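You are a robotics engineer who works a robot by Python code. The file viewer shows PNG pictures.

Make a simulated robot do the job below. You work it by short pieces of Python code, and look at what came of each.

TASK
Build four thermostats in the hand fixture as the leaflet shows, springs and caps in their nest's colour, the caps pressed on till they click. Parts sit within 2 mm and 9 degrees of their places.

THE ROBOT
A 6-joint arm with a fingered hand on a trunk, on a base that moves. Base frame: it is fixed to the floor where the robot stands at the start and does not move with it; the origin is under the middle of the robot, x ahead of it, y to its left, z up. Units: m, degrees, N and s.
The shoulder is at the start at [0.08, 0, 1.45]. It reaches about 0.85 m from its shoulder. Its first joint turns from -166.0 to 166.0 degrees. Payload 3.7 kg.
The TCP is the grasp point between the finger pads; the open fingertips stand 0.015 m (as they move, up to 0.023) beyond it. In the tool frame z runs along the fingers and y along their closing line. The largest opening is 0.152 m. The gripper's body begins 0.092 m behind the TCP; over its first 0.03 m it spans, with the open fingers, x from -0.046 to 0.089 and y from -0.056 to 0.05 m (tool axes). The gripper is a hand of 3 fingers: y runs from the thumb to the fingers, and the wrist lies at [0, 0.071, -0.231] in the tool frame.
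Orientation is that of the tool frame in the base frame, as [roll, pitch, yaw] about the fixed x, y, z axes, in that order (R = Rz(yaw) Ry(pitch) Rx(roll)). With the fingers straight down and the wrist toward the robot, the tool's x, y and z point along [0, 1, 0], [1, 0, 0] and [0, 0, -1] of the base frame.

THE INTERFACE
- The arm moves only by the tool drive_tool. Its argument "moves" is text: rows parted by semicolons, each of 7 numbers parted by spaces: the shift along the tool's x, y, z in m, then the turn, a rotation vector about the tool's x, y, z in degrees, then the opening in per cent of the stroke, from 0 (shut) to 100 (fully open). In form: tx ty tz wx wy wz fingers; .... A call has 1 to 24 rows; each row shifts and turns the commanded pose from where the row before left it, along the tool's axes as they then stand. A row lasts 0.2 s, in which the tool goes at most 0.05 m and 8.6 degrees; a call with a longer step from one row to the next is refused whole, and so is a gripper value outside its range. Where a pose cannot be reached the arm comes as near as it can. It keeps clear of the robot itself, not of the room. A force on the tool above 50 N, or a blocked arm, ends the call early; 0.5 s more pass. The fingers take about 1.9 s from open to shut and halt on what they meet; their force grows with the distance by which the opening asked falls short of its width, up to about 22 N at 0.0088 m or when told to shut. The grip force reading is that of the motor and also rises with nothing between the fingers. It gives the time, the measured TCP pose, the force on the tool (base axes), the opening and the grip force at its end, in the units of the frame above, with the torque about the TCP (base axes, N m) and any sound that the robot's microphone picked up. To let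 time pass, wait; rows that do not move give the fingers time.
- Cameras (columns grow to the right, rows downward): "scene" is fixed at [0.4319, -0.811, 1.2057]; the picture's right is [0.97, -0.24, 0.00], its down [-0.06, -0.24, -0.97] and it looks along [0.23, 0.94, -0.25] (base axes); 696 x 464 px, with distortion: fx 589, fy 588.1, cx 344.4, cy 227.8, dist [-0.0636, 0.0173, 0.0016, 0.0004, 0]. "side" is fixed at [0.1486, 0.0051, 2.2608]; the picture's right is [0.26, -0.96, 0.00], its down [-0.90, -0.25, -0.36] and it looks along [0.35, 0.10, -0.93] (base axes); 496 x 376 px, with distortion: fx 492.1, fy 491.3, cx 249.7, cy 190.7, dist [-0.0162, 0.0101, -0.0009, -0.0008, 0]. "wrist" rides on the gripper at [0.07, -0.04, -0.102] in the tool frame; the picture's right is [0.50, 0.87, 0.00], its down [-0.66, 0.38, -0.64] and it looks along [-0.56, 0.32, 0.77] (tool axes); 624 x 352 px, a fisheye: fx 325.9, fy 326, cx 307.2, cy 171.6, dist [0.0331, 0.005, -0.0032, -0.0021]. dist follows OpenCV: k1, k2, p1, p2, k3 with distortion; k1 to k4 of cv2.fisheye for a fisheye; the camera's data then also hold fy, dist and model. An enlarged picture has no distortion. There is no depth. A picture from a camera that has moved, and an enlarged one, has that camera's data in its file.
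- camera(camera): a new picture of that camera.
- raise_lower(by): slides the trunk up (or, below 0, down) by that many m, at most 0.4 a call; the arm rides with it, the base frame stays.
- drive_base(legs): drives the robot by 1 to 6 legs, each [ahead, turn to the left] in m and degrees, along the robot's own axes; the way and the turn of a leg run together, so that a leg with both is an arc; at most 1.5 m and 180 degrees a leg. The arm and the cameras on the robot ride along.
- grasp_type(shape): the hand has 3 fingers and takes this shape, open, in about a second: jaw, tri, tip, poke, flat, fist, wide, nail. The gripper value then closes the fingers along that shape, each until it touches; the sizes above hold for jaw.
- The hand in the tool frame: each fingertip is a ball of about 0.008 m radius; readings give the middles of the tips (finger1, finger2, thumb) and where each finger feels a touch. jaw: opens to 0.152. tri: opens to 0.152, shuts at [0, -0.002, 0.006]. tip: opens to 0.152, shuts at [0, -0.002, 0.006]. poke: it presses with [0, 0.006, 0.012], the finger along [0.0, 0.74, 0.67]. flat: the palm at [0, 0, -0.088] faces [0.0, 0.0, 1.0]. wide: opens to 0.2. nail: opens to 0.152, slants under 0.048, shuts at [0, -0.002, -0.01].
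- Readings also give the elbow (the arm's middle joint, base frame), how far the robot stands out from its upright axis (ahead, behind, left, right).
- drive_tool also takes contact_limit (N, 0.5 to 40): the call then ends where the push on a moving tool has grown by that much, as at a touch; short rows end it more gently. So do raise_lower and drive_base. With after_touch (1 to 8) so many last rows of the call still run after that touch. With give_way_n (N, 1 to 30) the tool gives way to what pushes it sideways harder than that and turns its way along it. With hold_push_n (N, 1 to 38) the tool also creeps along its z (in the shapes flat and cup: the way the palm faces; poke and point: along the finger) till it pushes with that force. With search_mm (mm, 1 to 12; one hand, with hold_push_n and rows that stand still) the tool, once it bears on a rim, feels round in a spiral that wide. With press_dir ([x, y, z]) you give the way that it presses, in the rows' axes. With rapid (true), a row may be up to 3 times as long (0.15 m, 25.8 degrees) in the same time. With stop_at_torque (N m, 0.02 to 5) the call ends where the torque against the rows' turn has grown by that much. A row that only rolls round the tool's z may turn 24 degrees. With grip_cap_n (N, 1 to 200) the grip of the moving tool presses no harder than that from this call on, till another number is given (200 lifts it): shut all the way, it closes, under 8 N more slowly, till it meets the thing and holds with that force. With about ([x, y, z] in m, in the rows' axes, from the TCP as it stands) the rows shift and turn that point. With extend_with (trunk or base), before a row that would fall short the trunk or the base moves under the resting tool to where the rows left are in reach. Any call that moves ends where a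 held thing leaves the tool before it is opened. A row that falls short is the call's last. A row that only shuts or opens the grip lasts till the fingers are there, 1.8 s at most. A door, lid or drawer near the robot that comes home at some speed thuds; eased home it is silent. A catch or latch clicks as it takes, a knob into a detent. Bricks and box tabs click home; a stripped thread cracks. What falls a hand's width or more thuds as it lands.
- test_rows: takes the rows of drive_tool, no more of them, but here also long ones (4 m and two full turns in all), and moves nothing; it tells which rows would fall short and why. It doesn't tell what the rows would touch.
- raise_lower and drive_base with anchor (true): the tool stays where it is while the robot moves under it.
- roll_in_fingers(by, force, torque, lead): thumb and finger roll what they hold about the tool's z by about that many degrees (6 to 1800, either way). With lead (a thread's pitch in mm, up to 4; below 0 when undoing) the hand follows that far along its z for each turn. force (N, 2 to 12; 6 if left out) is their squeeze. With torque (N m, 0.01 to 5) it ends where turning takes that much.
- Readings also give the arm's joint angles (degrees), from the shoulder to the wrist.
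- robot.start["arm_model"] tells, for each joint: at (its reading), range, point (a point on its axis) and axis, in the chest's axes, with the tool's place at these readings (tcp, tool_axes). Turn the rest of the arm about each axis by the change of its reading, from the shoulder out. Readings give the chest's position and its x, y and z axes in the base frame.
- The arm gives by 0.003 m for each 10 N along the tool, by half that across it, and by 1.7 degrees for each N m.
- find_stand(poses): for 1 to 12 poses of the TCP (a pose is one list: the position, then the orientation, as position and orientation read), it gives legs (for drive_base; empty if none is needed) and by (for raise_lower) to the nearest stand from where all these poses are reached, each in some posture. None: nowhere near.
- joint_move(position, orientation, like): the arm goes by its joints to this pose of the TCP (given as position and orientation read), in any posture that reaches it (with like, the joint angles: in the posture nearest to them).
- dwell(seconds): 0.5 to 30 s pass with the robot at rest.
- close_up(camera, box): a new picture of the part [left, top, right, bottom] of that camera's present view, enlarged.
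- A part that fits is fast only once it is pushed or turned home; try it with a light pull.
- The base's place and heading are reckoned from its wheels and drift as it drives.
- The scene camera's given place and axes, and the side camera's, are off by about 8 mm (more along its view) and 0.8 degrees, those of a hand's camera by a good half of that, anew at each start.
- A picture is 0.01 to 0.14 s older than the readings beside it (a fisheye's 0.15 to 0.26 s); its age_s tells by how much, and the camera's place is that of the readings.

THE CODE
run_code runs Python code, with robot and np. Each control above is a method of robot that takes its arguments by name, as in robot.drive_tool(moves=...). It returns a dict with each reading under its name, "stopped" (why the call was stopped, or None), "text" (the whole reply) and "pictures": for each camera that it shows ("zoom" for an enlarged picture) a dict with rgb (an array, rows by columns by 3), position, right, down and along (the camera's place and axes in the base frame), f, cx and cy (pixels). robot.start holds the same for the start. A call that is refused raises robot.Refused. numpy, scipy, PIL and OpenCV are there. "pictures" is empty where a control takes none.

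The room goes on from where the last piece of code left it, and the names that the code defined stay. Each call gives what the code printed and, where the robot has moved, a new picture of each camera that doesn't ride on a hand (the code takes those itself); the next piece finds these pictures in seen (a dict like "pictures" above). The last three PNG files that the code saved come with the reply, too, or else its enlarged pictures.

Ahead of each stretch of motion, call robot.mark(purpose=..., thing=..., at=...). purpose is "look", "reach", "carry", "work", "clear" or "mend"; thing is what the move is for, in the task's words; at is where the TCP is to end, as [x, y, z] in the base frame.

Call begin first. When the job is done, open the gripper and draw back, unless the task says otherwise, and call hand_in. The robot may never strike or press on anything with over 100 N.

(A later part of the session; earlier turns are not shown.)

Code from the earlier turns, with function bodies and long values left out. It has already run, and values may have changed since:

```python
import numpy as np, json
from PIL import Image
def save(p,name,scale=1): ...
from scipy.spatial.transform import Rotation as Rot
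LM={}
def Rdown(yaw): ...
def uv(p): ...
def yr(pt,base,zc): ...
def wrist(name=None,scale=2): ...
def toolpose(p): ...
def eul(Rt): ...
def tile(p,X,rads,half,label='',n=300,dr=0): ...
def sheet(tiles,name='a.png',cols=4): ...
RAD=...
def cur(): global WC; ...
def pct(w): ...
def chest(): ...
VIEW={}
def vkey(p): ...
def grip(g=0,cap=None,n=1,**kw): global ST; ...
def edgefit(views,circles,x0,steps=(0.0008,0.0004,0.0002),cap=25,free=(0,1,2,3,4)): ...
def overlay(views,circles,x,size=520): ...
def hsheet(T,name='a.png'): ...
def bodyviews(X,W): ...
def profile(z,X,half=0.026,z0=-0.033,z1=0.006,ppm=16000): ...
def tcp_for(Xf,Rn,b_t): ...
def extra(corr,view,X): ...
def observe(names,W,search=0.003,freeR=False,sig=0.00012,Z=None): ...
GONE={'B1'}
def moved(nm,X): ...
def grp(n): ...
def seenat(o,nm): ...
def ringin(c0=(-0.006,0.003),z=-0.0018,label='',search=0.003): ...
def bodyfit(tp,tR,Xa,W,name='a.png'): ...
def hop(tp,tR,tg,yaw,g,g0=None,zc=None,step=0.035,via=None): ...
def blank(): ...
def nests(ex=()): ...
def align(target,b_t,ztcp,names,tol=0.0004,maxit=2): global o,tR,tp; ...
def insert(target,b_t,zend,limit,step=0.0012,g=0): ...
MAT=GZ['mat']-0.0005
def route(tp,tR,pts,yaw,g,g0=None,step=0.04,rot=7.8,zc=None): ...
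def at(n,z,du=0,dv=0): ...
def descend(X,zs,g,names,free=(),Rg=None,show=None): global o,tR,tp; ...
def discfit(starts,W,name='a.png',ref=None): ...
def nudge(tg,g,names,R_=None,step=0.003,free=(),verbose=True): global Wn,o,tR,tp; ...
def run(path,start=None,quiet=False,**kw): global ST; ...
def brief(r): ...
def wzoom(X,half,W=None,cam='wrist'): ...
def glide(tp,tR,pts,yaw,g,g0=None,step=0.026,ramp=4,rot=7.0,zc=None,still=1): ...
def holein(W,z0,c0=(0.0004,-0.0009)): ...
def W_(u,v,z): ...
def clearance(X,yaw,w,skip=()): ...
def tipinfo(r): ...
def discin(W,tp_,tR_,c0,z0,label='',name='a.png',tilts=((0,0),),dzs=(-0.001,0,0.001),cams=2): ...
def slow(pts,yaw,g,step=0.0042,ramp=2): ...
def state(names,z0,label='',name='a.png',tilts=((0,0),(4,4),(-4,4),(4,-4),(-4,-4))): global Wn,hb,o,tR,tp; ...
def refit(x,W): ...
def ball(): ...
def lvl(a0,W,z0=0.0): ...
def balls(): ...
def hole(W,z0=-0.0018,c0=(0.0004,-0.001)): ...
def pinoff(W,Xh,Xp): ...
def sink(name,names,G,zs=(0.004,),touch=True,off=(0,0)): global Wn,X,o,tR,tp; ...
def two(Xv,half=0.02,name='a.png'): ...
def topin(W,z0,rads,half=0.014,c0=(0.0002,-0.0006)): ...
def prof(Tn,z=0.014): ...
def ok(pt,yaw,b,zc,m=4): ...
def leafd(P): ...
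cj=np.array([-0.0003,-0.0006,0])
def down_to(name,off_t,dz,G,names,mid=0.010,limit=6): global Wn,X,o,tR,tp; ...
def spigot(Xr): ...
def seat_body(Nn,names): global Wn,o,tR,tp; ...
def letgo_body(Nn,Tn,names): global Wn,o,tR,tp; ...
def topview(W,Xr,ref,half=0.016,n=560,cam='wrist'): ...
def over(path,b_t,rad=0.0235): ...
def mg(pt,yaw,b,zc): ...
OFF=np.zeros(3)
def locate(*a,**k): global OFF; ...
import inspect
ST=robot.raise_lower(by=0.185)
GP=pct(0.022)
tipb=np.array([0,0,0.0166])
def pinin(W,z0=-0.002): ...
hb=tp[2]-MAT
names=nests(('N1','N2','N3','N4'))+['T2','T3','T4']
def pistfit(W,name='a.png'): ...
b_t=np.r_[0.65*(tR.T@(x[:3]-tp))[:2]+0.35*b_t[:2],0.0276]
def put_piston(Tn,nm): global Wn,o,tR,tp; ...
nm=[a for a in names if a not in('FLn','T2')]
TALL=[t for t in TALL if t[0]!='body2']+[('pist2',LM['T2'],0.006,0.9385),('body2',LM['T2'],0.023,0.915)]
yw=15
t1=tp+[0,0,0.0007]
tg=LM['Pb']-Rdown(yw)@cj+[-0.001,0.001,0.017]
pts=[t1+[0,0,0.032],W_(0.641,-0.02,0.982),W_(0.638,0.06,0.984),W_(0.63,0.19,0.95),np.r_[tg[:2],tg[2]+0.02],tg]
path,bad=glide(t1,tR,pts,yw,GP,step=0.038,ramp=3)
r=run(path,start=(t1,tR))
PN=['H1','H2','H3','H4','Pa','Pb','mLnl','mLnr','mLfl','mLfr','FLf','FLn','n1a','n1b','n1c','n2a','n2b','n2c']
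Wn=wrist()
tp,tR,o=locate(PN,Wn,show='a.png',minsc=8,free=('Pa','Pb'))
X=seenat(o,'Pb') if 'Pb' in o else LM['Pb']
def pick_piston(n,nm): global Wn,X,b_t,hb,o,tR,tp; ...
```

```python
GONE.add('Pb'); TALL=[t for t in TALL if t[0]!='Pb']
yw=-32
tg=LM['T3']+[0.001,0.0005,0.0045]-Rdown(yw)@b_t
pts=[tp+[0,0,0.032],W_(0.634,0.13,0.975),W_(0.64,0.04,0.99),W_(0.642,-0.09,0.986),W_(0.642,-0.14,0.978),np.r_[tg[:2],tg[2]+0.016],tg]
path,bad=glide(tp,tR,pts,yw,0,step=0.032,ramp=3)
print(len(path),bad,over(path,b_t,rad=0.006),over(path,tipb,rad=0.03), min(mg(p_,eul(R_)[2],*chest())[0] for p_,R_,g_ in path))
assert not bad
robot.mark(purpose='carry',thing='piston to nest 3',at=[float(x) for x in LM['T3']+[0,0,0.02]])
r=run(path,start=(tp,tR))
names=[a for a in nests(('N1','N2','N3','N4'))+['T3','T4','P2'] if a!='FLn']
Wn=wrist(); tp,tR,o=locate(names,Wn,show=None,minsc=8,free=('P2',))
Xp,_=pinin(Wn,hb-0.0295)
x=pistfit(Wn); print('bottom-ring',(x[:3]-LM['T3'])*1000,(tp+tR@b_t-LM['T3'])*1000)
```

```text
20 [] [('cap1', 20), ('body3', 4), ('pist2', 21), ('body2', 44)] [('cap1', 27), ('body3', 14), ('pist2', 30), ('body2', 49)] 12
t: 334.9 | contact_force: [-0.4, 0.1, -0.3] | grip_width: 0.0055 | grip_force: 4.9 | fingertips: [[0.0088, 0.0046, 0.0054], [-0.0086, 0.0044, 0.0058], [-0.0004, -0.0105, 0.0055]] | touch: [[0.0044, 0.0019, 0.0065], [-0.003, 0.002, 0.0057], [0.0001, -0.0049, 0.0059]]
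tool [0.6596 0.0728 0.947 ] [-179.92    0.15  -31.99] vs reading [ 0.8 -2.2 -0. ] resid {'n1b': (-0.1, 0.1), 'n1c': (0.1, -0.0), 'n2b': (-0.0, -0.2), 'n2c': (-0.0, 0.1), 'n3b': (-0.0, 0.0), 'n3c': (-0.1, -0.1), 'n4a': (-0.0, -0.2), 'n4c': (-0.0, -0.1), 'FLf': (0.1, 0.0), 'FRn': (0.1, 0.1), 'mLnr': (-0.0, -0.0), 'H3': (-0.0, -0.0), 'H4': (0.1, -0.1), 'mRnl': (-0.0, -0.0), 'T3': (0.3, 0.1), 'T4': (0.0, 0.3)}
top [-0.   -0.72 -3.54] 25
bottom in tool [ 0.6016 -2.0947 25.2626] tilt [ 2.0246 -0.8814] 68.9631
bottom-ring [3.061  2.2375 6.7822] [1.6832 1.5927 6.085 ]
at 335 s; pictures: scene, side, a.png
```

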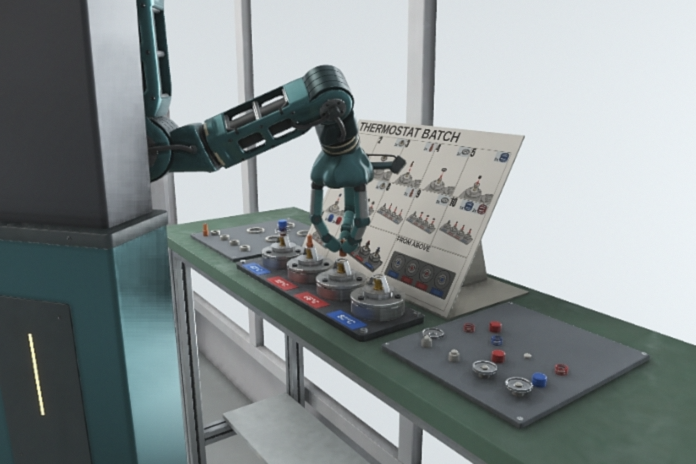

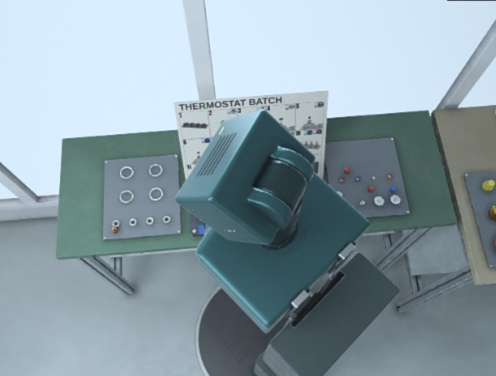

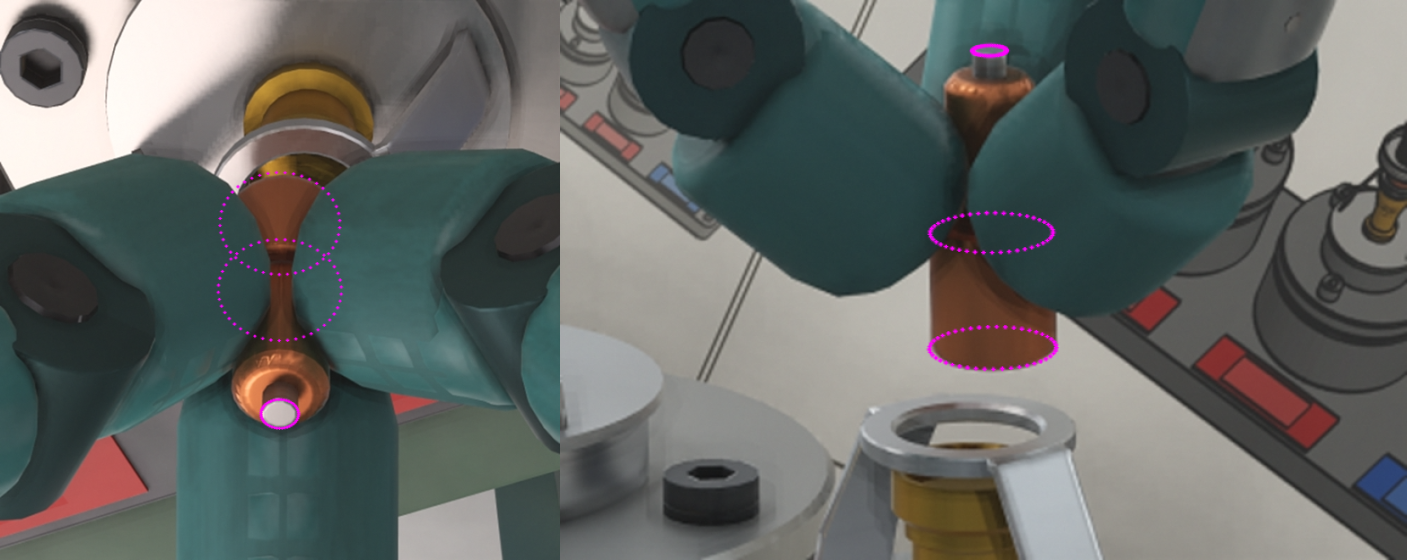

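```python
b_t=np.r_[0.7*(tR.T@(x[:3]-tp))[:2]+0.3*b_t[:2],0.0257]
def over_ring(Tn,nm,k=0.85):
    global tp,tR,o,Wn
    e=np.r_[(LM[Tn]-(tp+tR@b_t))[:2],0]*k; h=(tp+tR@b_t-LM[Tn])[2]
    r=run([(tp+e*f-[0,0,(h-0.0018)*g_],tR,0) for f,g_ in ((0.6,0.4),(1,0.8),(1,1),(1,1))],start=(tp,tR),quiet=None)
    Wn=wrist(); tp,tR,o=locate(nm,Wn,show=None,minsc=8,verbose=False); print('bottom-ring',(tp+tR@b_t-LM[Tn])*1000); two(LM[Tn]+[0,0,0.006],0.02)
nm=[a for a in names if a not in('P2','T3')]
over_ring('T3',nm)
```

```text
bottom-ring [0.2962 0.6665 3.1826]
at 336 s; pictures: scene, side, a.png
```

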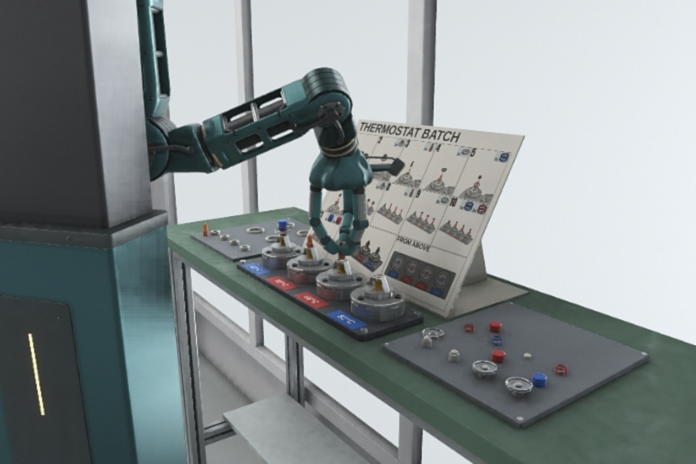

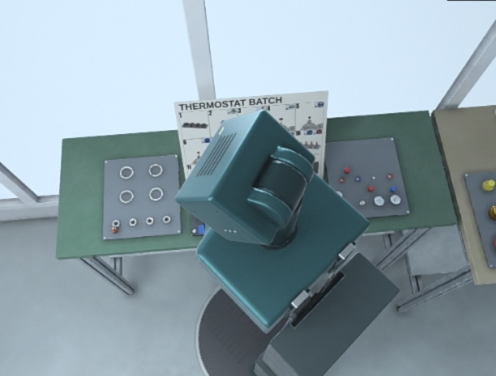

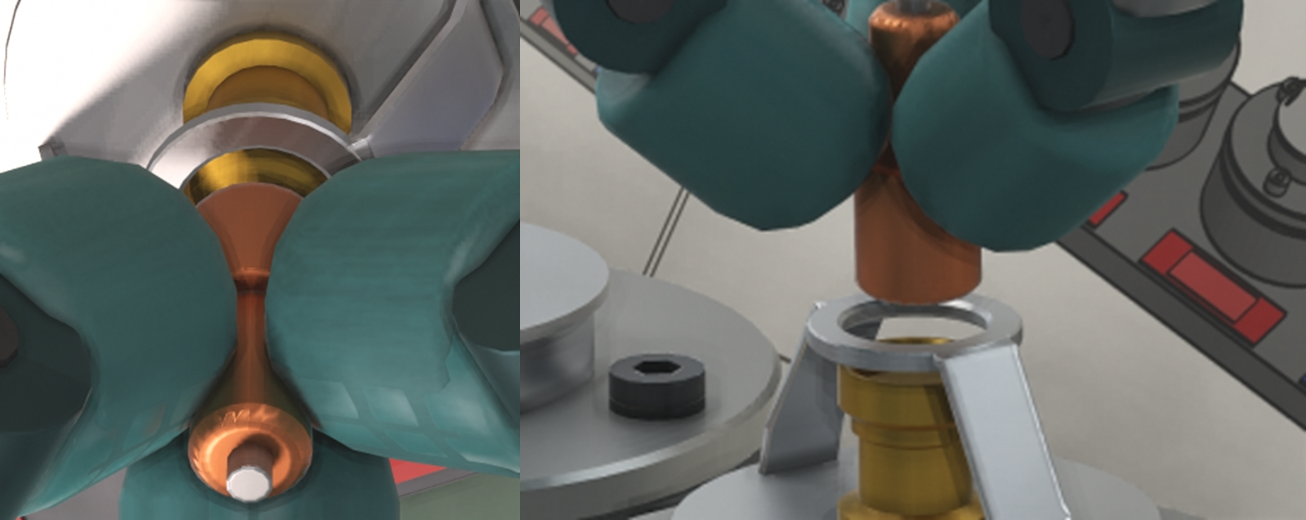

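```python
r=put_piston('T3',nm)
```

```text
t: 338.3 | contact_force: [0.0, -0.2, 1.1] | grip_width: 0.0068 | grip_force: 5.1 | fingertips: [[0.0088, 0.0046, 0.0054], [-0.0097, 0.0051, 0.0048], [-0.0004, -0.0105, 0.0055]] | touch: [[0.0035, 0.0017, 0.0054], [-0.0038, 0.0022, 0.0062], [-0.0004, -0.0052, 0.006]]
bottom-ring [ 0.0707  0.6997 -7.4839]
at 338 s; pictures: scene, side, a.png
```

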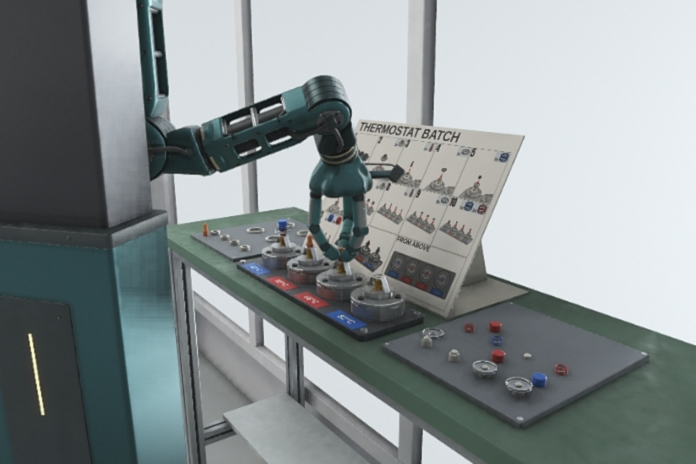

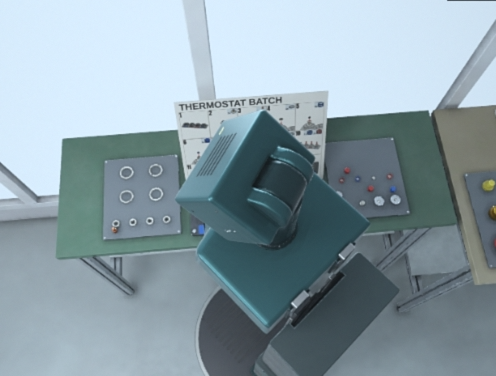

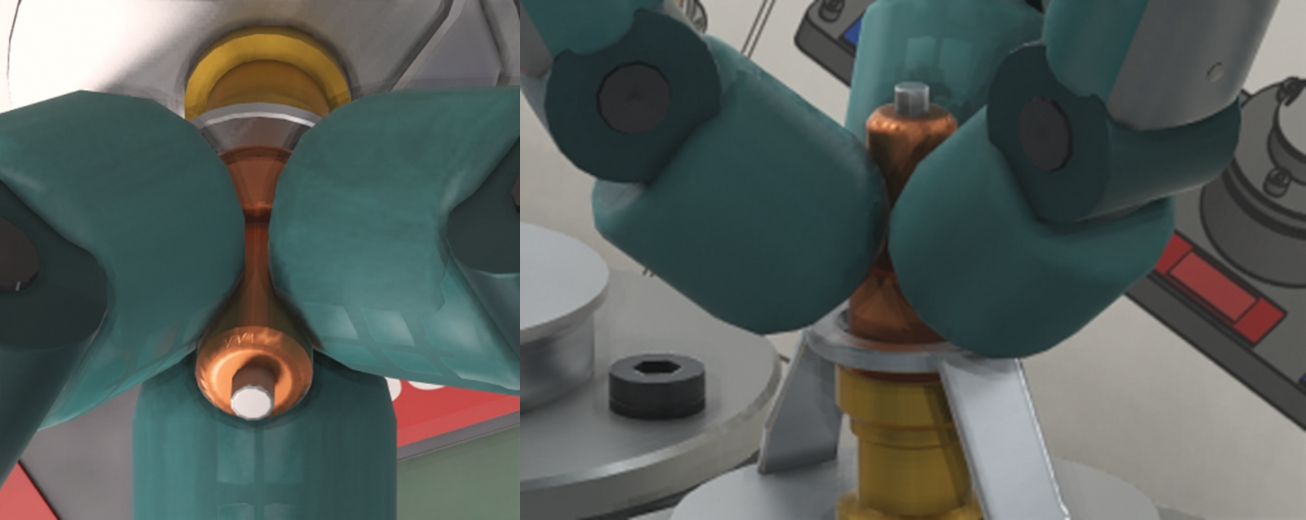

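```python
LM['P3']=LM['T3']+[0,0,0.0234]; TALL=TALL+[('pist3',LM['T3'],0.006,0.9385)]
yw=18; t1=tp+[0,0,0.0008]
tg=LM['Pa']-Rdown(yw)@cj+[-0.001,0.0,0.017]
pts=[t1+[0,0,0.038],W_(0.641,-0.115,0.982),W_(0.63,0.06,0.984),W_(0.60,0.255,0.952),np.r_[tg[:2],tg[2]+0.02],tg]
path,bad=glide(t1,tR,pts,yw,GP,step=0.04,ramp=3)
print(len(path),bad,over(path,tipb,rad=0.035), min(mg(p_,eul(R_)[2],*chest())[0] for p_,R_,g_ in path)); print([np.round((p_-t1)*1000).tolist() for p_,_,_ in path[:5]])
assert not bad
robot.mark(purpose='clear',thing='piston in nest 3',at=[float(x) for x in t1])
r=run([(t1,tR,GP)]*2,start=(tp,tR),quiet=None); tipinfo(r)
robot.mark(purpose='reach',thing='piston',at=[float(x) for x in LM['Pa']-[0,0,0.002]])
r=run(path,start=(t1,tR))
PN=['H1','H2','H3','H4','Pa','mLnl','mLnr','mLfl','mLfr','FLf','FLn','n1a','n1b','n1c','n2b','n2c']
Wn=wrist(); tp,tR,o=locate(PN,Wn,show='a.png',minsc=8,free=('Pa',))
X=seenat(o,'Pa') if 'Pa' in o else LM['Pa']; print('piston in tool',tR.T@(X-tp)*1000); Image.fromarray(prof('T3')).save('b.png')
```

```text
19 [] [('cap1', 22), ('body3', 10), ('Pa', 0), ('pist2', 27), ('body2', 48), ('pist3', -14)] 12
[[0.0, 0.0, 7.0], [-1.0, 2.0, 21.0], [-5.0, 15.0, 37.0], [-16.0, 43.0, 46.0], [-31.0, 77.0, 48.0]]
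centre [-0.6  0.2] R 19.0 z [5.9 6.2 6.1] w 22.5 F 0.0 None
t: 343.5 | contact_force: [-0.5, 0.8, 0.0] | grip_width: 0.0232 | grip_force: 0.1 | fingertips: [[0.017, 0.0098, 0.0068], [-0.0171, 0.0097, 0.0062], [0.0001, -0.0188, 0.0061]]
tool [0.4485 0.4985 0.9028] [179.64  -0.28  19.3 ] vs reading [-0.3  0.8  1.9] resid {'Pa': (-2.0, 3.0), 'FLn': (0.3, 0.9), 'n1a': (-0.1, -0.1)}
piston in tool [ 5.0505 -0.6408 15.2249]
at 344 s; pictures: scene, side, a.png, b.png
```

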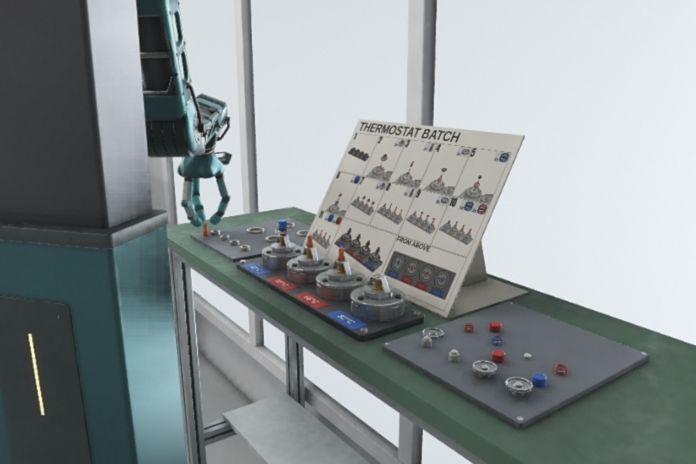

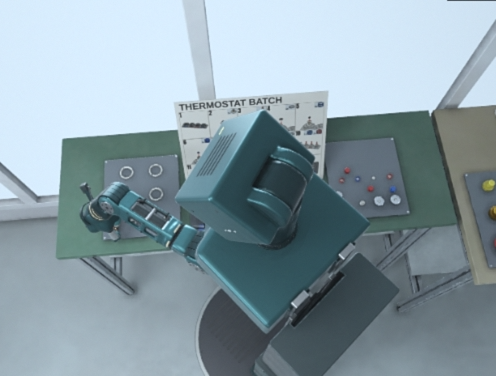

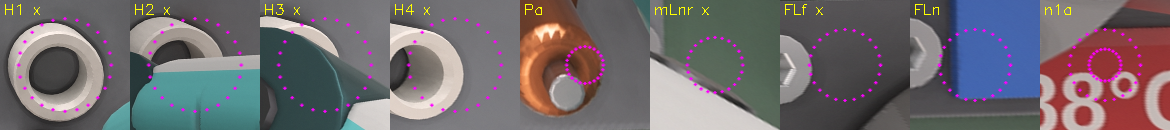

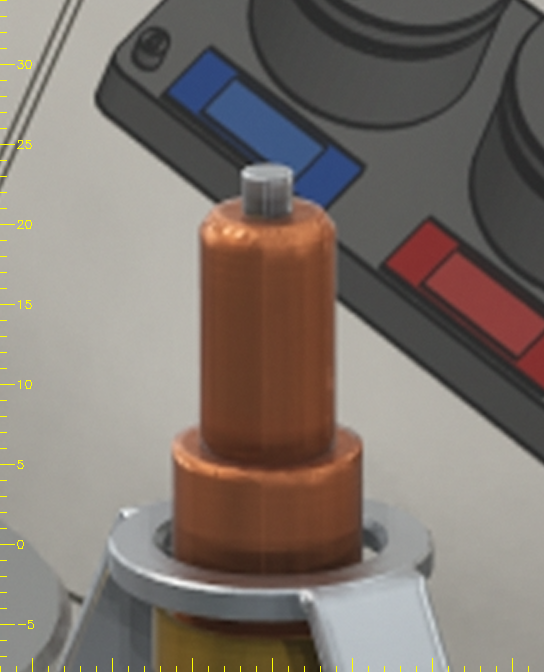

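```python
PN=['H1','H4','Pa','mLnl','mLnr','mLfl','mLfr','FLf','FLn']
Wn=wrist(); tp,tR,o=locate(PN,Wn,show='a.png',minsc=8,free=('Pa',),search=0.004)
X=seenat(o,'Pa') if 'Pa' in o else LM['Pa']; print('piston in tool',tR.T@(X-tp)*1000); save(Wn,'b.png',2)
```

```text
tool [0.4504 0.4977 0.9025] [179.62  -0.37  18.72] vs reading [1.6 0.  1.6] resid {'Pa': (0.1, 2.4), 'FLn': (-0.0, 0.0)}
piston in tool [ 5.1955 -0.7475 14.8842]
at 344 s; pictures: a.png, b.png
```

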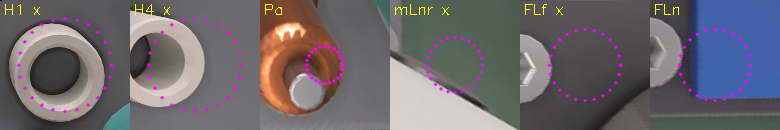

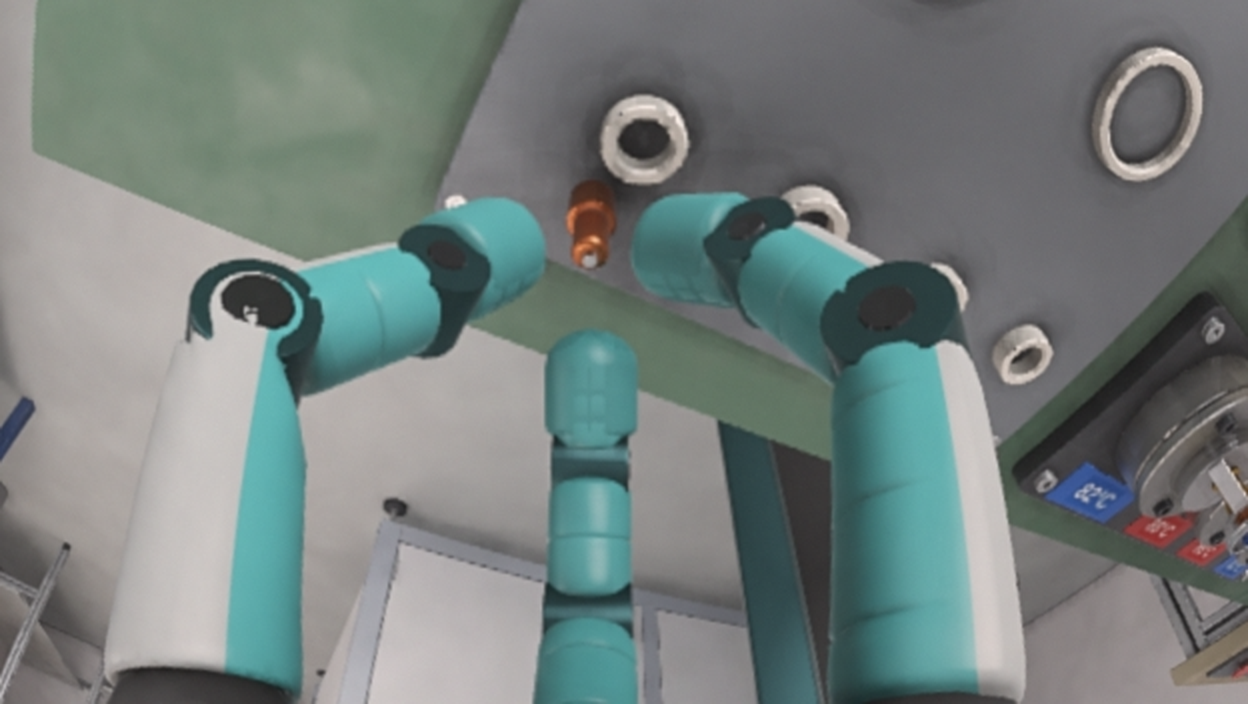

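```python
PN=['H1','H4','Pa','FLf']
Wn=wrist(); tp,tR,o=locate(PN,Wn,show='a.png',minsc=8,free=('Pa',),search=0.005)
X=seenat(o,'Pa') if 'Pa' in o else LM['Pa']; print('piston in tool',tR.T@(X-tp)*1000)
```

```text
tool [0.4489 0.4979 0.9019] [179.67  -0.36  18.66] vs reading [0.1 0.2 1. ] resid {'Pa': (-1.4, 2.4)}
piston in tool [ 5.109  -0.5234 14.2833]
at 344 s; pictures: a.png
```

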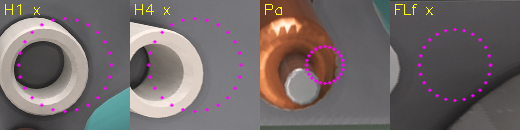

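```python
Wn=wrist(); k=vkey(Wn); p0,R0_=toolpose(Wn); print(p0,ST['position'],eul(R0_),ST['orientation'],OFF,Wn.get('age_s'))
VIEW[k]=np.r_[(np.array(ST['position'])-p0)*0.6+OFF,0,0,0]
oo=observe(['H1','H4','FLf','FLn','Pa'],Wn,search=0.009)
for a,v in oo.items(): print(a,(v[5]-LM[a])*1000,v[6])
sheet([tile(v[0],v[5],RAD[a[0]],0.016,a,200) for a,v in oo.items()],'a.png',10)
```

```text
[0.4489 0.4979 0.9019] [0.4488, 0.4977, 0.9009] [179.6655  -0.3627  18.6619] [179.6, -0.4, 18.6] [ 0.0052 -0.0002  0.    ] 0.181
H1 [0.6852 3.7571 0.    ] 16.231443
H4 [0.5033 9.1744 0.    ] 13.111032
FLf [-4.9044  2.4305  0.    ] 6.836443
FLn [0.8365 9.1939 0.    ] 9.6262455
Pa [1.5979 3.5799 0.    ] 24.858576
at 344 s; pictures: a.png
```

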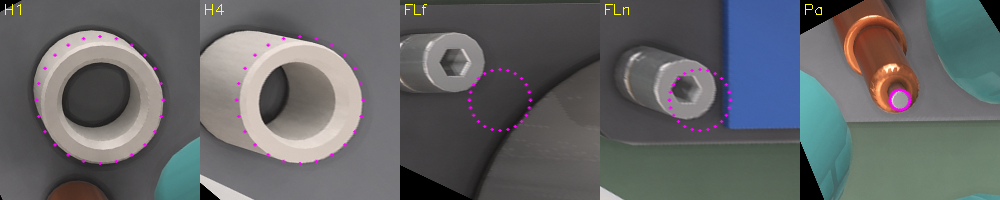

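```python
r=robot.dwell(seconds=0.5); ST=r; cur(); print(r['position'],r['orientation'],r['text'])
PN=['H1','H4','Pa','mLnl','mLnr','FLf','FLn']
Wn=wrist(); tp,tR,o=locate(PN,Wn,show='a.png',minsc=8,free=('Pa',))
X=seenat(o,'Pa') if 'Pa' in o else LM['Pa']; print('piston in tool',tR.T@(X-tp)*1000)
```

```text
[0.4489, 0.4975, 0.9013] [179.7, -0.5, 18.6] t: 344.0
position: [0.4489, 0.4975, 0.9013]
orientation: [179.7, -0.5, 18.6]
contact_force: [0.2, -0.5, 0.6]
mean force: [0.04, 0.1, 0.1]
wrist_torque: [-0.01, 0.0, 0.0]
grip_width: 0.0232
grip_force: 0.1
shape: jaw
fingertips: [[0.017, 0.0098, 0.0068], [-0.0171, 0.0097, 0.0062], [0.0001, -0.0188, 0.0061]]
joint angles: [-15.4, 12.5, 0.0, 86.9, 22.1, -66.1, 143.8]
elbow: [0.402, 0.1746, 1.1237]
trunk travel left (down, up): [-0.812, 0.028]
robot x, y, heading: [0.337, 0.0015, 60.1]
stands out: [0.594, 0.268, 0.304, 0.304]
chest position: [0.3363, 0.0016, 1.4493]
chest axes: [[0.4971, 0.8677, -0.0001], [-0.8677, 0.4971, 0.0], [0.0, 0.0001, 1.0]]
tool [0.4542 0.4963 0.9023] [179.78  -0.3   17.98] vs reading [ 5.3 -1.2  1. ] resid {'H1': (-0.0, -0.0), 'H4': (-0.0, 0.1), 'Pa': (0.1, 0.0), 'mLnr': (0.1, -0.1), 'FLf': (0.0, -0.0), 'FLn': (-0.1, 0.0)}
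piston in tool [ 1.2638 -1.1007 14.6697]
at 344 s; pictures: scene, side, a.png
```

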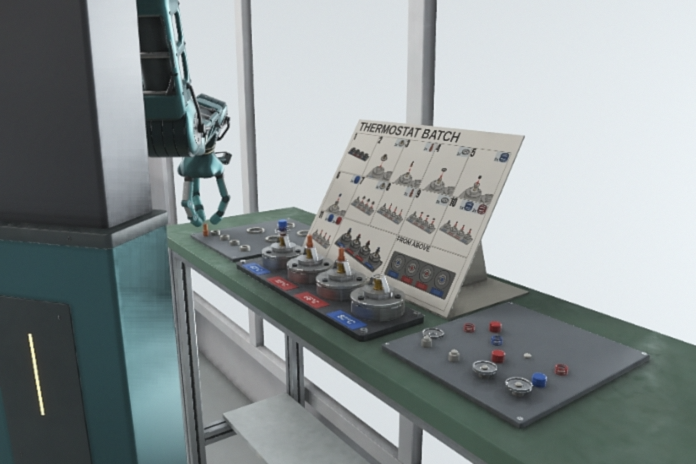

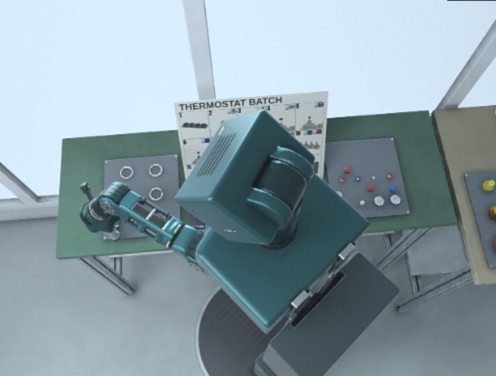

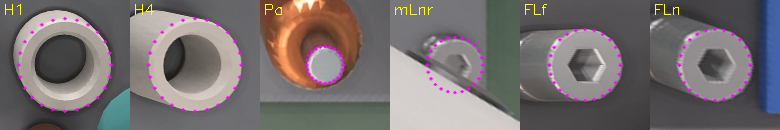

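```python
src=inspect.getsource(pick_piston).replace('MAT+0.0275','MAT+0.028').replace('X[2]+0.002;','X[2]+0.001;'); exec(src)
pick_piston('Pa',['H1','H4','Pa','mLnl','FLf','FLn'])
```

```text
[ 0.655  -1.8488  0.7636] True
[-0.1221 -0.7644 -1.8641] True
centre [-0.6 -0.4] R 15.4 z [5.2 5.8 6.1] w 15.5 F 0.1 None
t: 347.6 | contact_force: [-0.3, 1.1, 0.1] | mean force: [-0.02, 0.01, 0.36] | grip_width: 0.0048 | grip_force: 4.9 | fingertips: [[0.0098, 0.0062, 0.0058], [-0.0085, 0.0054, 0.0058], [0.0009, -0.0098, 0.0062]] | touch: [[0.0035, 0.0014, 0.0061], [-0.003, 0.002, 0.0063], [0.0009, -0.0038, 0.0052]]
centre [0.9 0.7] R 10.5 z [5.8 5.8 6.2] | in 7.9 below 0.3 z 6.1 | in 6.5 below 0.5 z 6.3 | in 6.0 below -1.0 z 5.2 w 4.8 F 4.9 None
top [ 0.34 -0.48 -2.2 ] 25
[ 0.3392 -0.4753 27.2989]
at 348 s; pictures: scene, side, a.png
```

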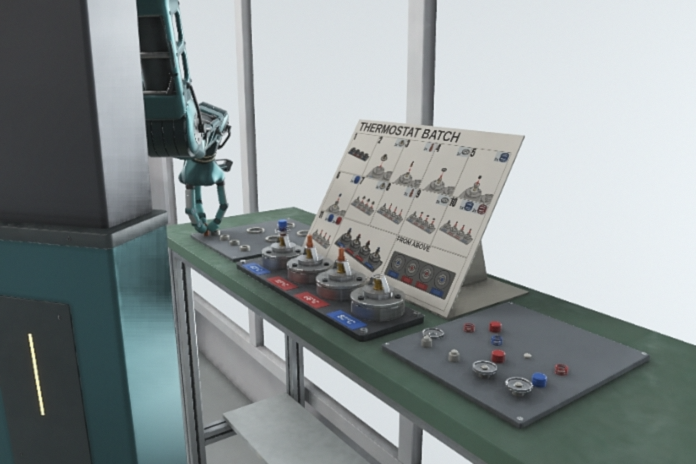

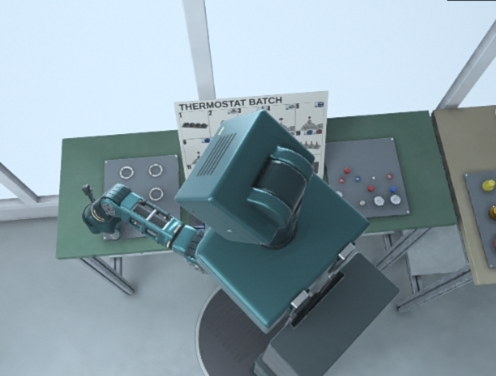

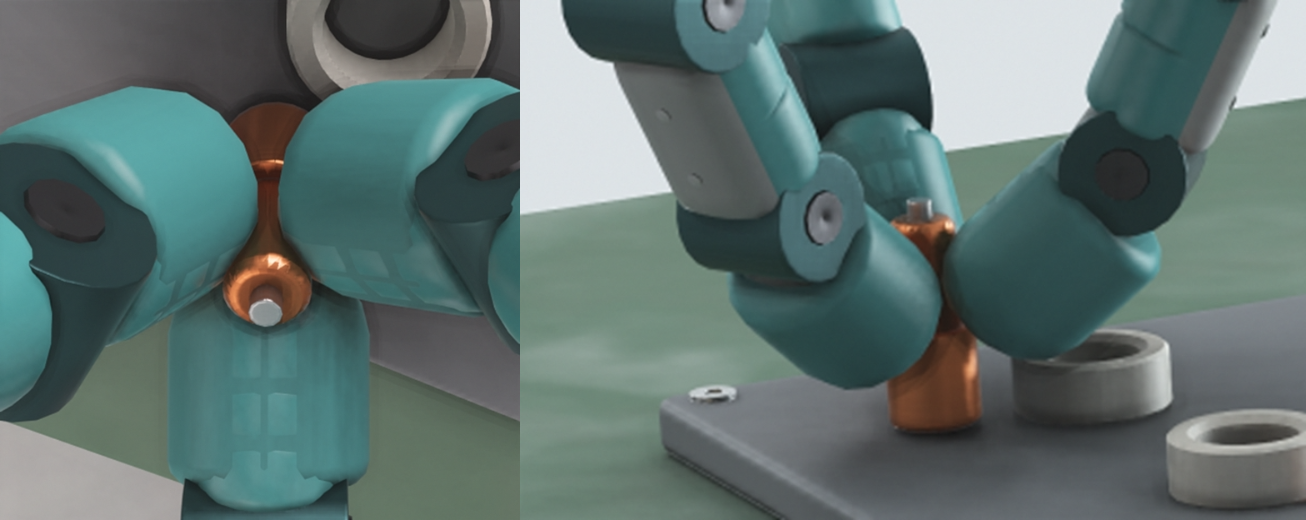

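```python
GONE.add('Pa'); TALL=[t for t in TALL if t[0]!='Pa']
b,zc=chest()
for hh,zz in ((60.1,zc),(30,zc),(0,zc),(0,1.40)):
    bb=[b[0],b[1],hh]; print('heading',hh,zz)
    print('  ',{n:yr(np.r_[LM[n][:2],MAT],bb,zz) for n in ('Dx','D3','D4','S1','S2','S4','CR1','CR2','CB2')})
    print('  ',{n:(yr(LM[n]+[0,0,0.008],bb,zz),yr(LM[n]+[0,0,0.045],bb,zz)) for n in ('T2','T3','T4')})
for n,yw in (('Dx',-30),('D3',-72),('D4',-28),('S2',-62),('S4',-60),('CB2',-60)):
    print(n,mg(np.r_[LM[n][:2],MAT],yw,b,zc))
blank()
```

```text
heading 60.1 1.4493
   {'Dx': (-105, 30), 'D3': (-120, -45), 'D4': (-125, -80), 'S1': (-105, 0), 'S2': (-110, -35), 'S4': None, 'CR1': (-105, -30), 'CR2': (-115, -45), 'CB2': (-120, -100)}
   {'T2': ((-60, 15), (-60, 5)), 'T3': ((-80, -5), (-80, -15)), 'T4': ((-95, -15), (-95, -25))}
heading 30 1.4493
   {'Dx': (-105, 5), 'D3': (-120, -5), 'D4': (-120, -45), 'S1': (-100, 65), 'S2': (-105, 0), 'S4': (-115, -75), 'CR1': (-100, 5), 'CR2': (-115, -10), 'CB2': (-120, -60)}
   {'T2': ((-50, 20), (-50, 10)), 'T3': ((-70, 0), (-70, -10)), 'T4': ((-90, -15), (-90, -25))}
heading 0 1.4493
   {'Dx': (-100, 5), 'D3': (-115, 50), 'D4': (-120, -15), 'S1': (-95, 20), 'S2': (-100, 35), 'S4': (-110, -45), 'CR1': (-95, 35), 'CR2': (-110, 30), 'CB2': (-115, -30)}
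   {'T2': ((-40, 30), (-40, 20)), 'T3': ((-65, 10), (-60, 0)), 'T4': ((-85, -10), (-80, -20))}
heading 0 1.4
   {'Dx': (-100, -15), 'D3': (-115, -20), 'D4': (-115, 35), 'S1': (-95, -5), 'S2': (-100, 0), 'S4': (-110, -20), 'CR1': (-95, 5), 'CR2': (-105, -5), 'CB2': (-115, 0)}
   {'T2': ((-40, 20), (-40, 5)), 'T3': ((-60, -5), (-60, -15)), 'T4': ((-80, -20), (-80, -35))}
Dx (16, [97, 20, 0, 66, 40, -91, 82])
D3 (16, [107, 30, 0, 50, 40, -66, 103])
D4 None
S2 (16, [96, 31, 0, 48, 40, -64, 103])
S4 None
CB2 None
at 348 s; pictures: a.png
```

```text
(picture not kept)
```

```python
b,zc=chest(); B0=np.array([b[0],b[1],0]); turn=-59.5
Rz=Rot.from_euler('z',-turn,degrees=True).as_matrix()
tg=B0+Rz@(np.r_[LM['T4'][:2],0]-B0); tg[2]=0.99; yw=-50-turn
print(tg,uv(tg))
pts=[tp+[0,0,0.034],np.r_[tp[:2]+0.75*(tg-tp)[:2],0.982],tg]
path,bad=glide(tp,tR,pts,yw,0,step=0.032,ramp=3,still=0)
print(len(path),bad,over(path,b_t,rad=0.006), min(mg(p_,eul(R_)[2],*chest())[0] for p_,R_,g_ in path))
arc=[]
for a in np.linspace(0,turn,20):
    Ra=Rot.from_euler('z',a,degrees=True).as_matrix(); arc.append((B0+Ra@(tg-B0),Ra@Rdown(yw),0))
print(over(arc,b_t,rad=0.006),min(leafd(p_+R_@[0.07,-0.04,-0.102]) for p_,R_,_ in arc),min(leafd(p_) for p_,R_,_ in arc))
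assert not bad
robot.mark(purpose='carry',thing='piston to nest 4',at=[float(x) for x in LM['T4']+[0,0,0.021]])
r=run(path,start=(tp,tR),quiet=None)
ST=robot.drive_base(legs=[[0,turn]]); brief(ST); cur(); print(ST['position'],ST['orientation'],chest())
DH=0.0
names=[a for a in nests(('N1','N2','N3','N4'))+['T4','P2','P3','D3','S1'] if a!='FLn']
Wn=wrist(); tp,tR,o=locate(names,Wn,show='a.png',minsc=8,free=('P2','P3'),search=0.006); print('bottom-ring',(tp+tR@b_t-LM['T4'])*1000)
```

```text
[0.5326 0.2978 0.99  ] [0.6031 0.0926 0.99  ]
12 [] [] 16
[('cap1', 20), ('body3', 48), ('body4', 48), ('body2', 48)] 0.08617270554473172 0.10082399113424206
t: 354.0 | contact_force: [-0.4, 0.1, 0.4] | grip_width: 0.0052 | grip_force: 3.8 | fingertips: [[0.0093, 0.0072, 0.0063], [-0.0085, 0.0054, 0.0058], [0.0009, -0.0098, 0.0062]] | touch: [[0.0035, 0.0026, 0.0068], [-0.0022, 0.0017, 0.0061], [0.0014, -0.004, 0.0052]]
[0.6928, -0.0117, 0.9894] [-180.0, 0.3, -49.1] ([0.3387, 0.0009, 1.0], 1.4493)
tool [ 0.6924 -0.0101  0.9896] [-179.92    0.37  -49.  ] vs reading [-0.4  1.6  0.2] resid {'n2a': (-0.0, -0.0), 'n3b': (-0.0, -0.0), 'n4a': (-0.0, -0.0), 'n4b': (-0.0, -0.1), 'n4c': (-0.1, 0.1), 'FLf': (0.1, -0.1), 'FRn': (0.1, 0.0), 'mRnl': (-0.0, -0.0), 'T4': (0.1, 0.3)}
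bottom-ring [ 1.3479  6.7598 47.3847]
at 354 s; pictures: scene, side, a.png
```

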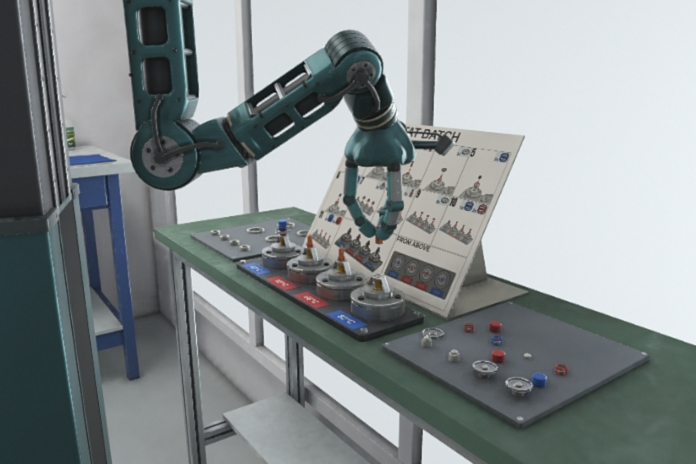

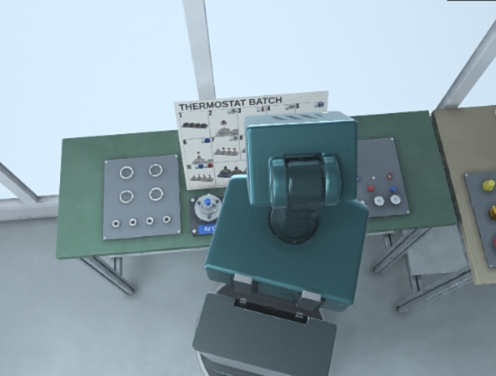

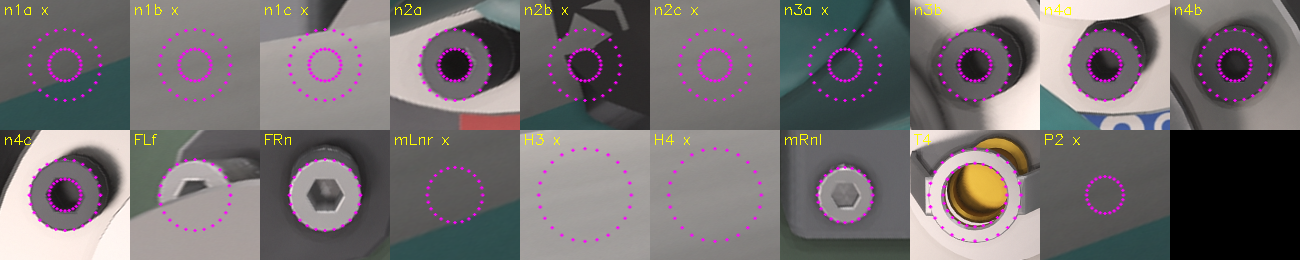

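```python
ST=robot.raise_lower(by=-0.032); brief(ST); cur()
nm=[a for a in names if a not in('P2','P3','T4')]
Wn=wrist(); tp,tR,o=locate(nm,Wn,show=None,minsc=8); Xp,_=pinin(Wn,hb-0.0295)
x=pistfit(Wn); print('bottom-ring',(x[:3]-LM['T4'])*1000,(tp+tR@b_t-LM['T4'])*1000,chest())
```

```text
t: 355.1 | contact_force: [0.1, 0.3, -0.1] | grip_width: 0.0054 | grip_force: 3.5 | fingertips: [[0.0093, 0.0072, 0.0063], [-0.0085, 0.0054, 0.0058], [0.0009, -0.0098, 0.0062]] | touch: [[0.0041, 0.0032, 0.0051], [-0.0028, 0.0016, 0.0059], [0.0002, -0.004, 0.0062]]
tool [ 0.6928 -0.0099  0.9581] [-179.93    0.35  -48.99] vs reading [-0.5  2.4  1. ] resid {'n2a': (-0.2, -0.2), 'n3a': (-0.1, -0.1), 'n3b': (0.1, 0.0), 'n4b': (0.0, -0.1), 'n4c': (-0.1, 0.2), 'FLf': (0.2, -0.1), 'FRn': (0.0, 0.1), 'mRnl': (-0.0, -0.0)}
top [ 0.4  -0.34 -2.2 ] 25
bottom in tool [ 1.1554 -0.7938 26.5208] tilt [ 0.3133 -0.0451] 72.262115
bottom-ring [ 2.5178  6.5149 16.6167] [ 1.7395  6.9261 15.8432] ([0.3387, 0.0009, 1.0], 1.4177)
at 355 s; pictures: scene, side, a.png
```

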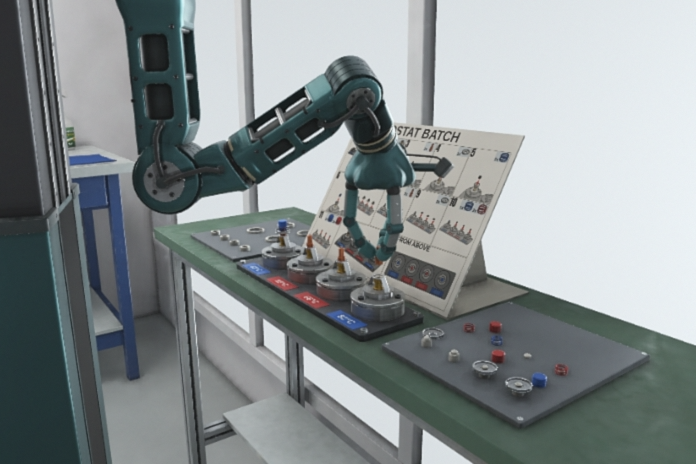

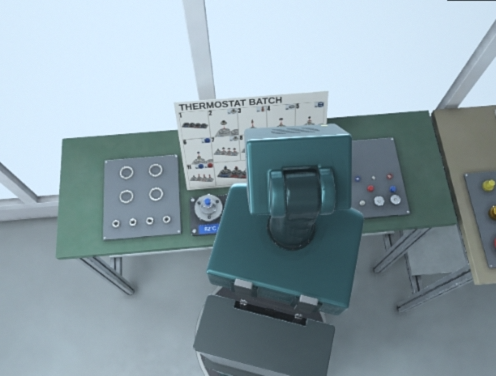

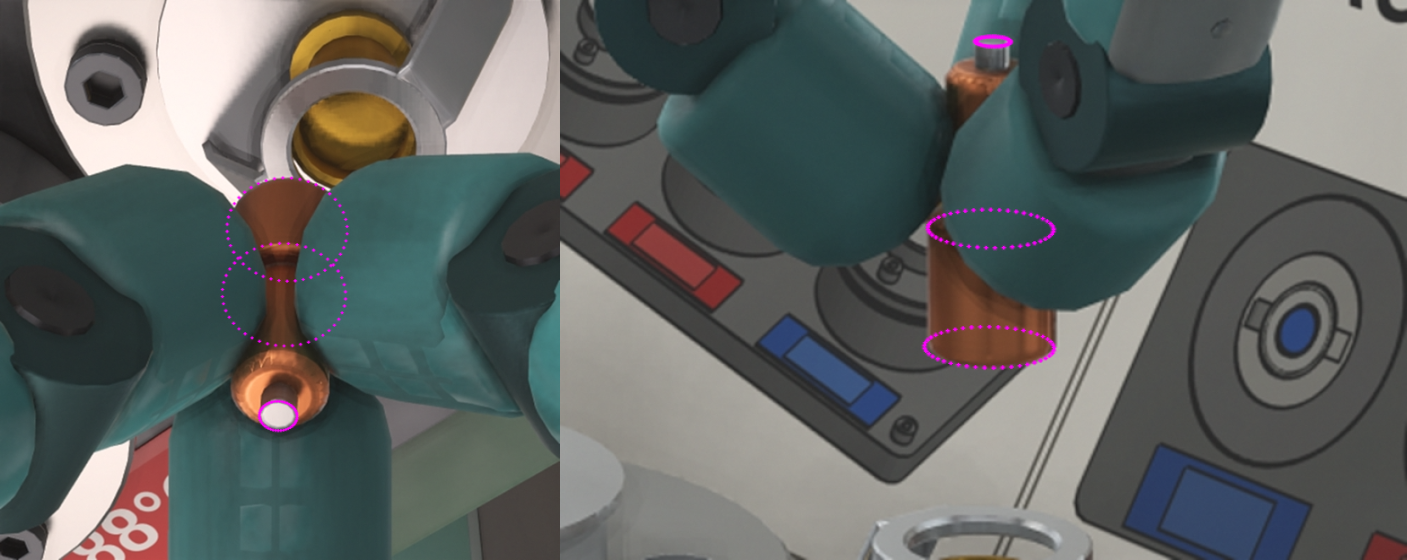

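```python
b_t=np.r_[0.7*(tR.T@(x[:3]-tp))[:2]+0.3*b_t[:2],0.027]
over_ring('T4',nm,k=1.0)
```

```text
bottom-ring [ 0.0757 -0.1206  1.6711]
at 356 s; pictures: scene, side, a.png
```

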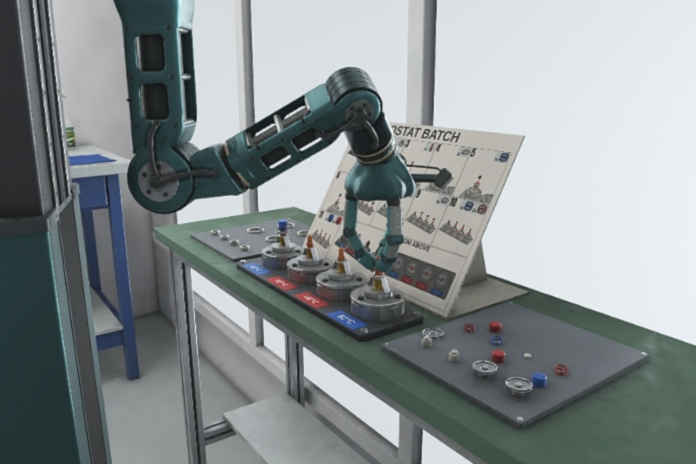

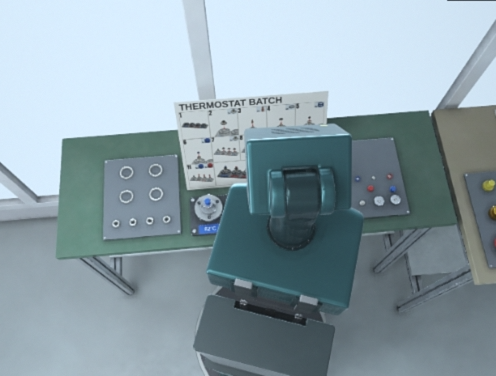

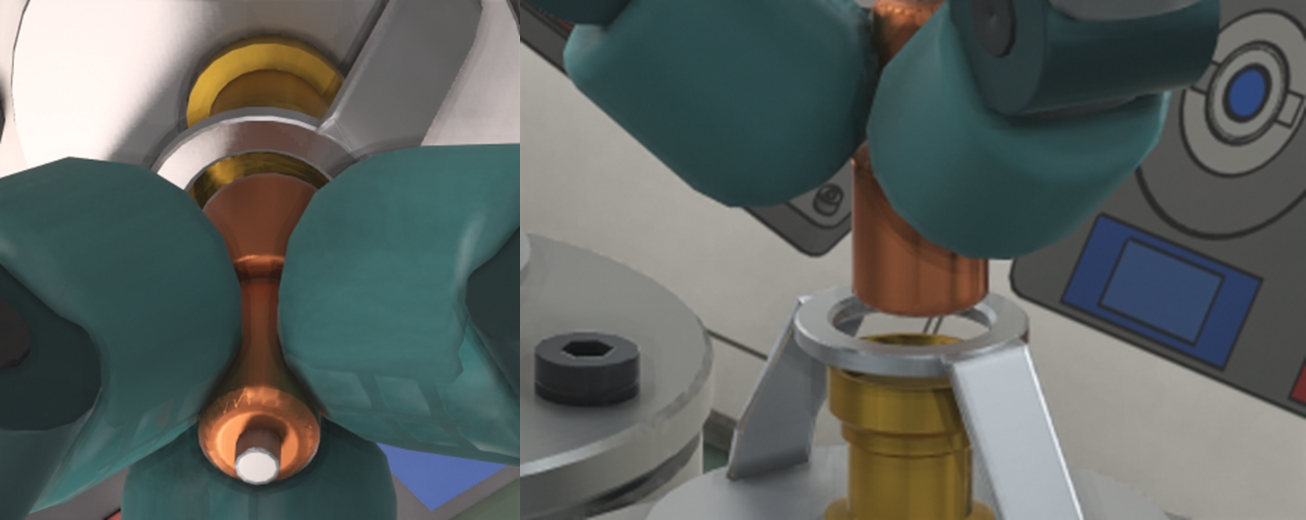

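```python
b_t=b_t+tR.T@np.array([0.97,-0.24,0])*0.0006
r=put_piston('T4',nm)
```

```text
t: 358.5 | contact_force: [-0.6, 1.1, -0.3] | grip_width: 0.0052 | grip_force: 3.0 | fingertips: [[0.0093, 0.0072, 0.0063], [-0.0085, 0.0054, 0.0058], [0.0009, -0.0098, 0.0062]] | touch: [[0.0041, 0.0027, 0.0062], [-0.0028, 0.0022, 0.0055], [0.0011, -0.0039, 0.0057]]
bottom-ring [ 0.1605 -0.0392 -6.3232]
at 358 s; pictures: scene, side, a.png
```

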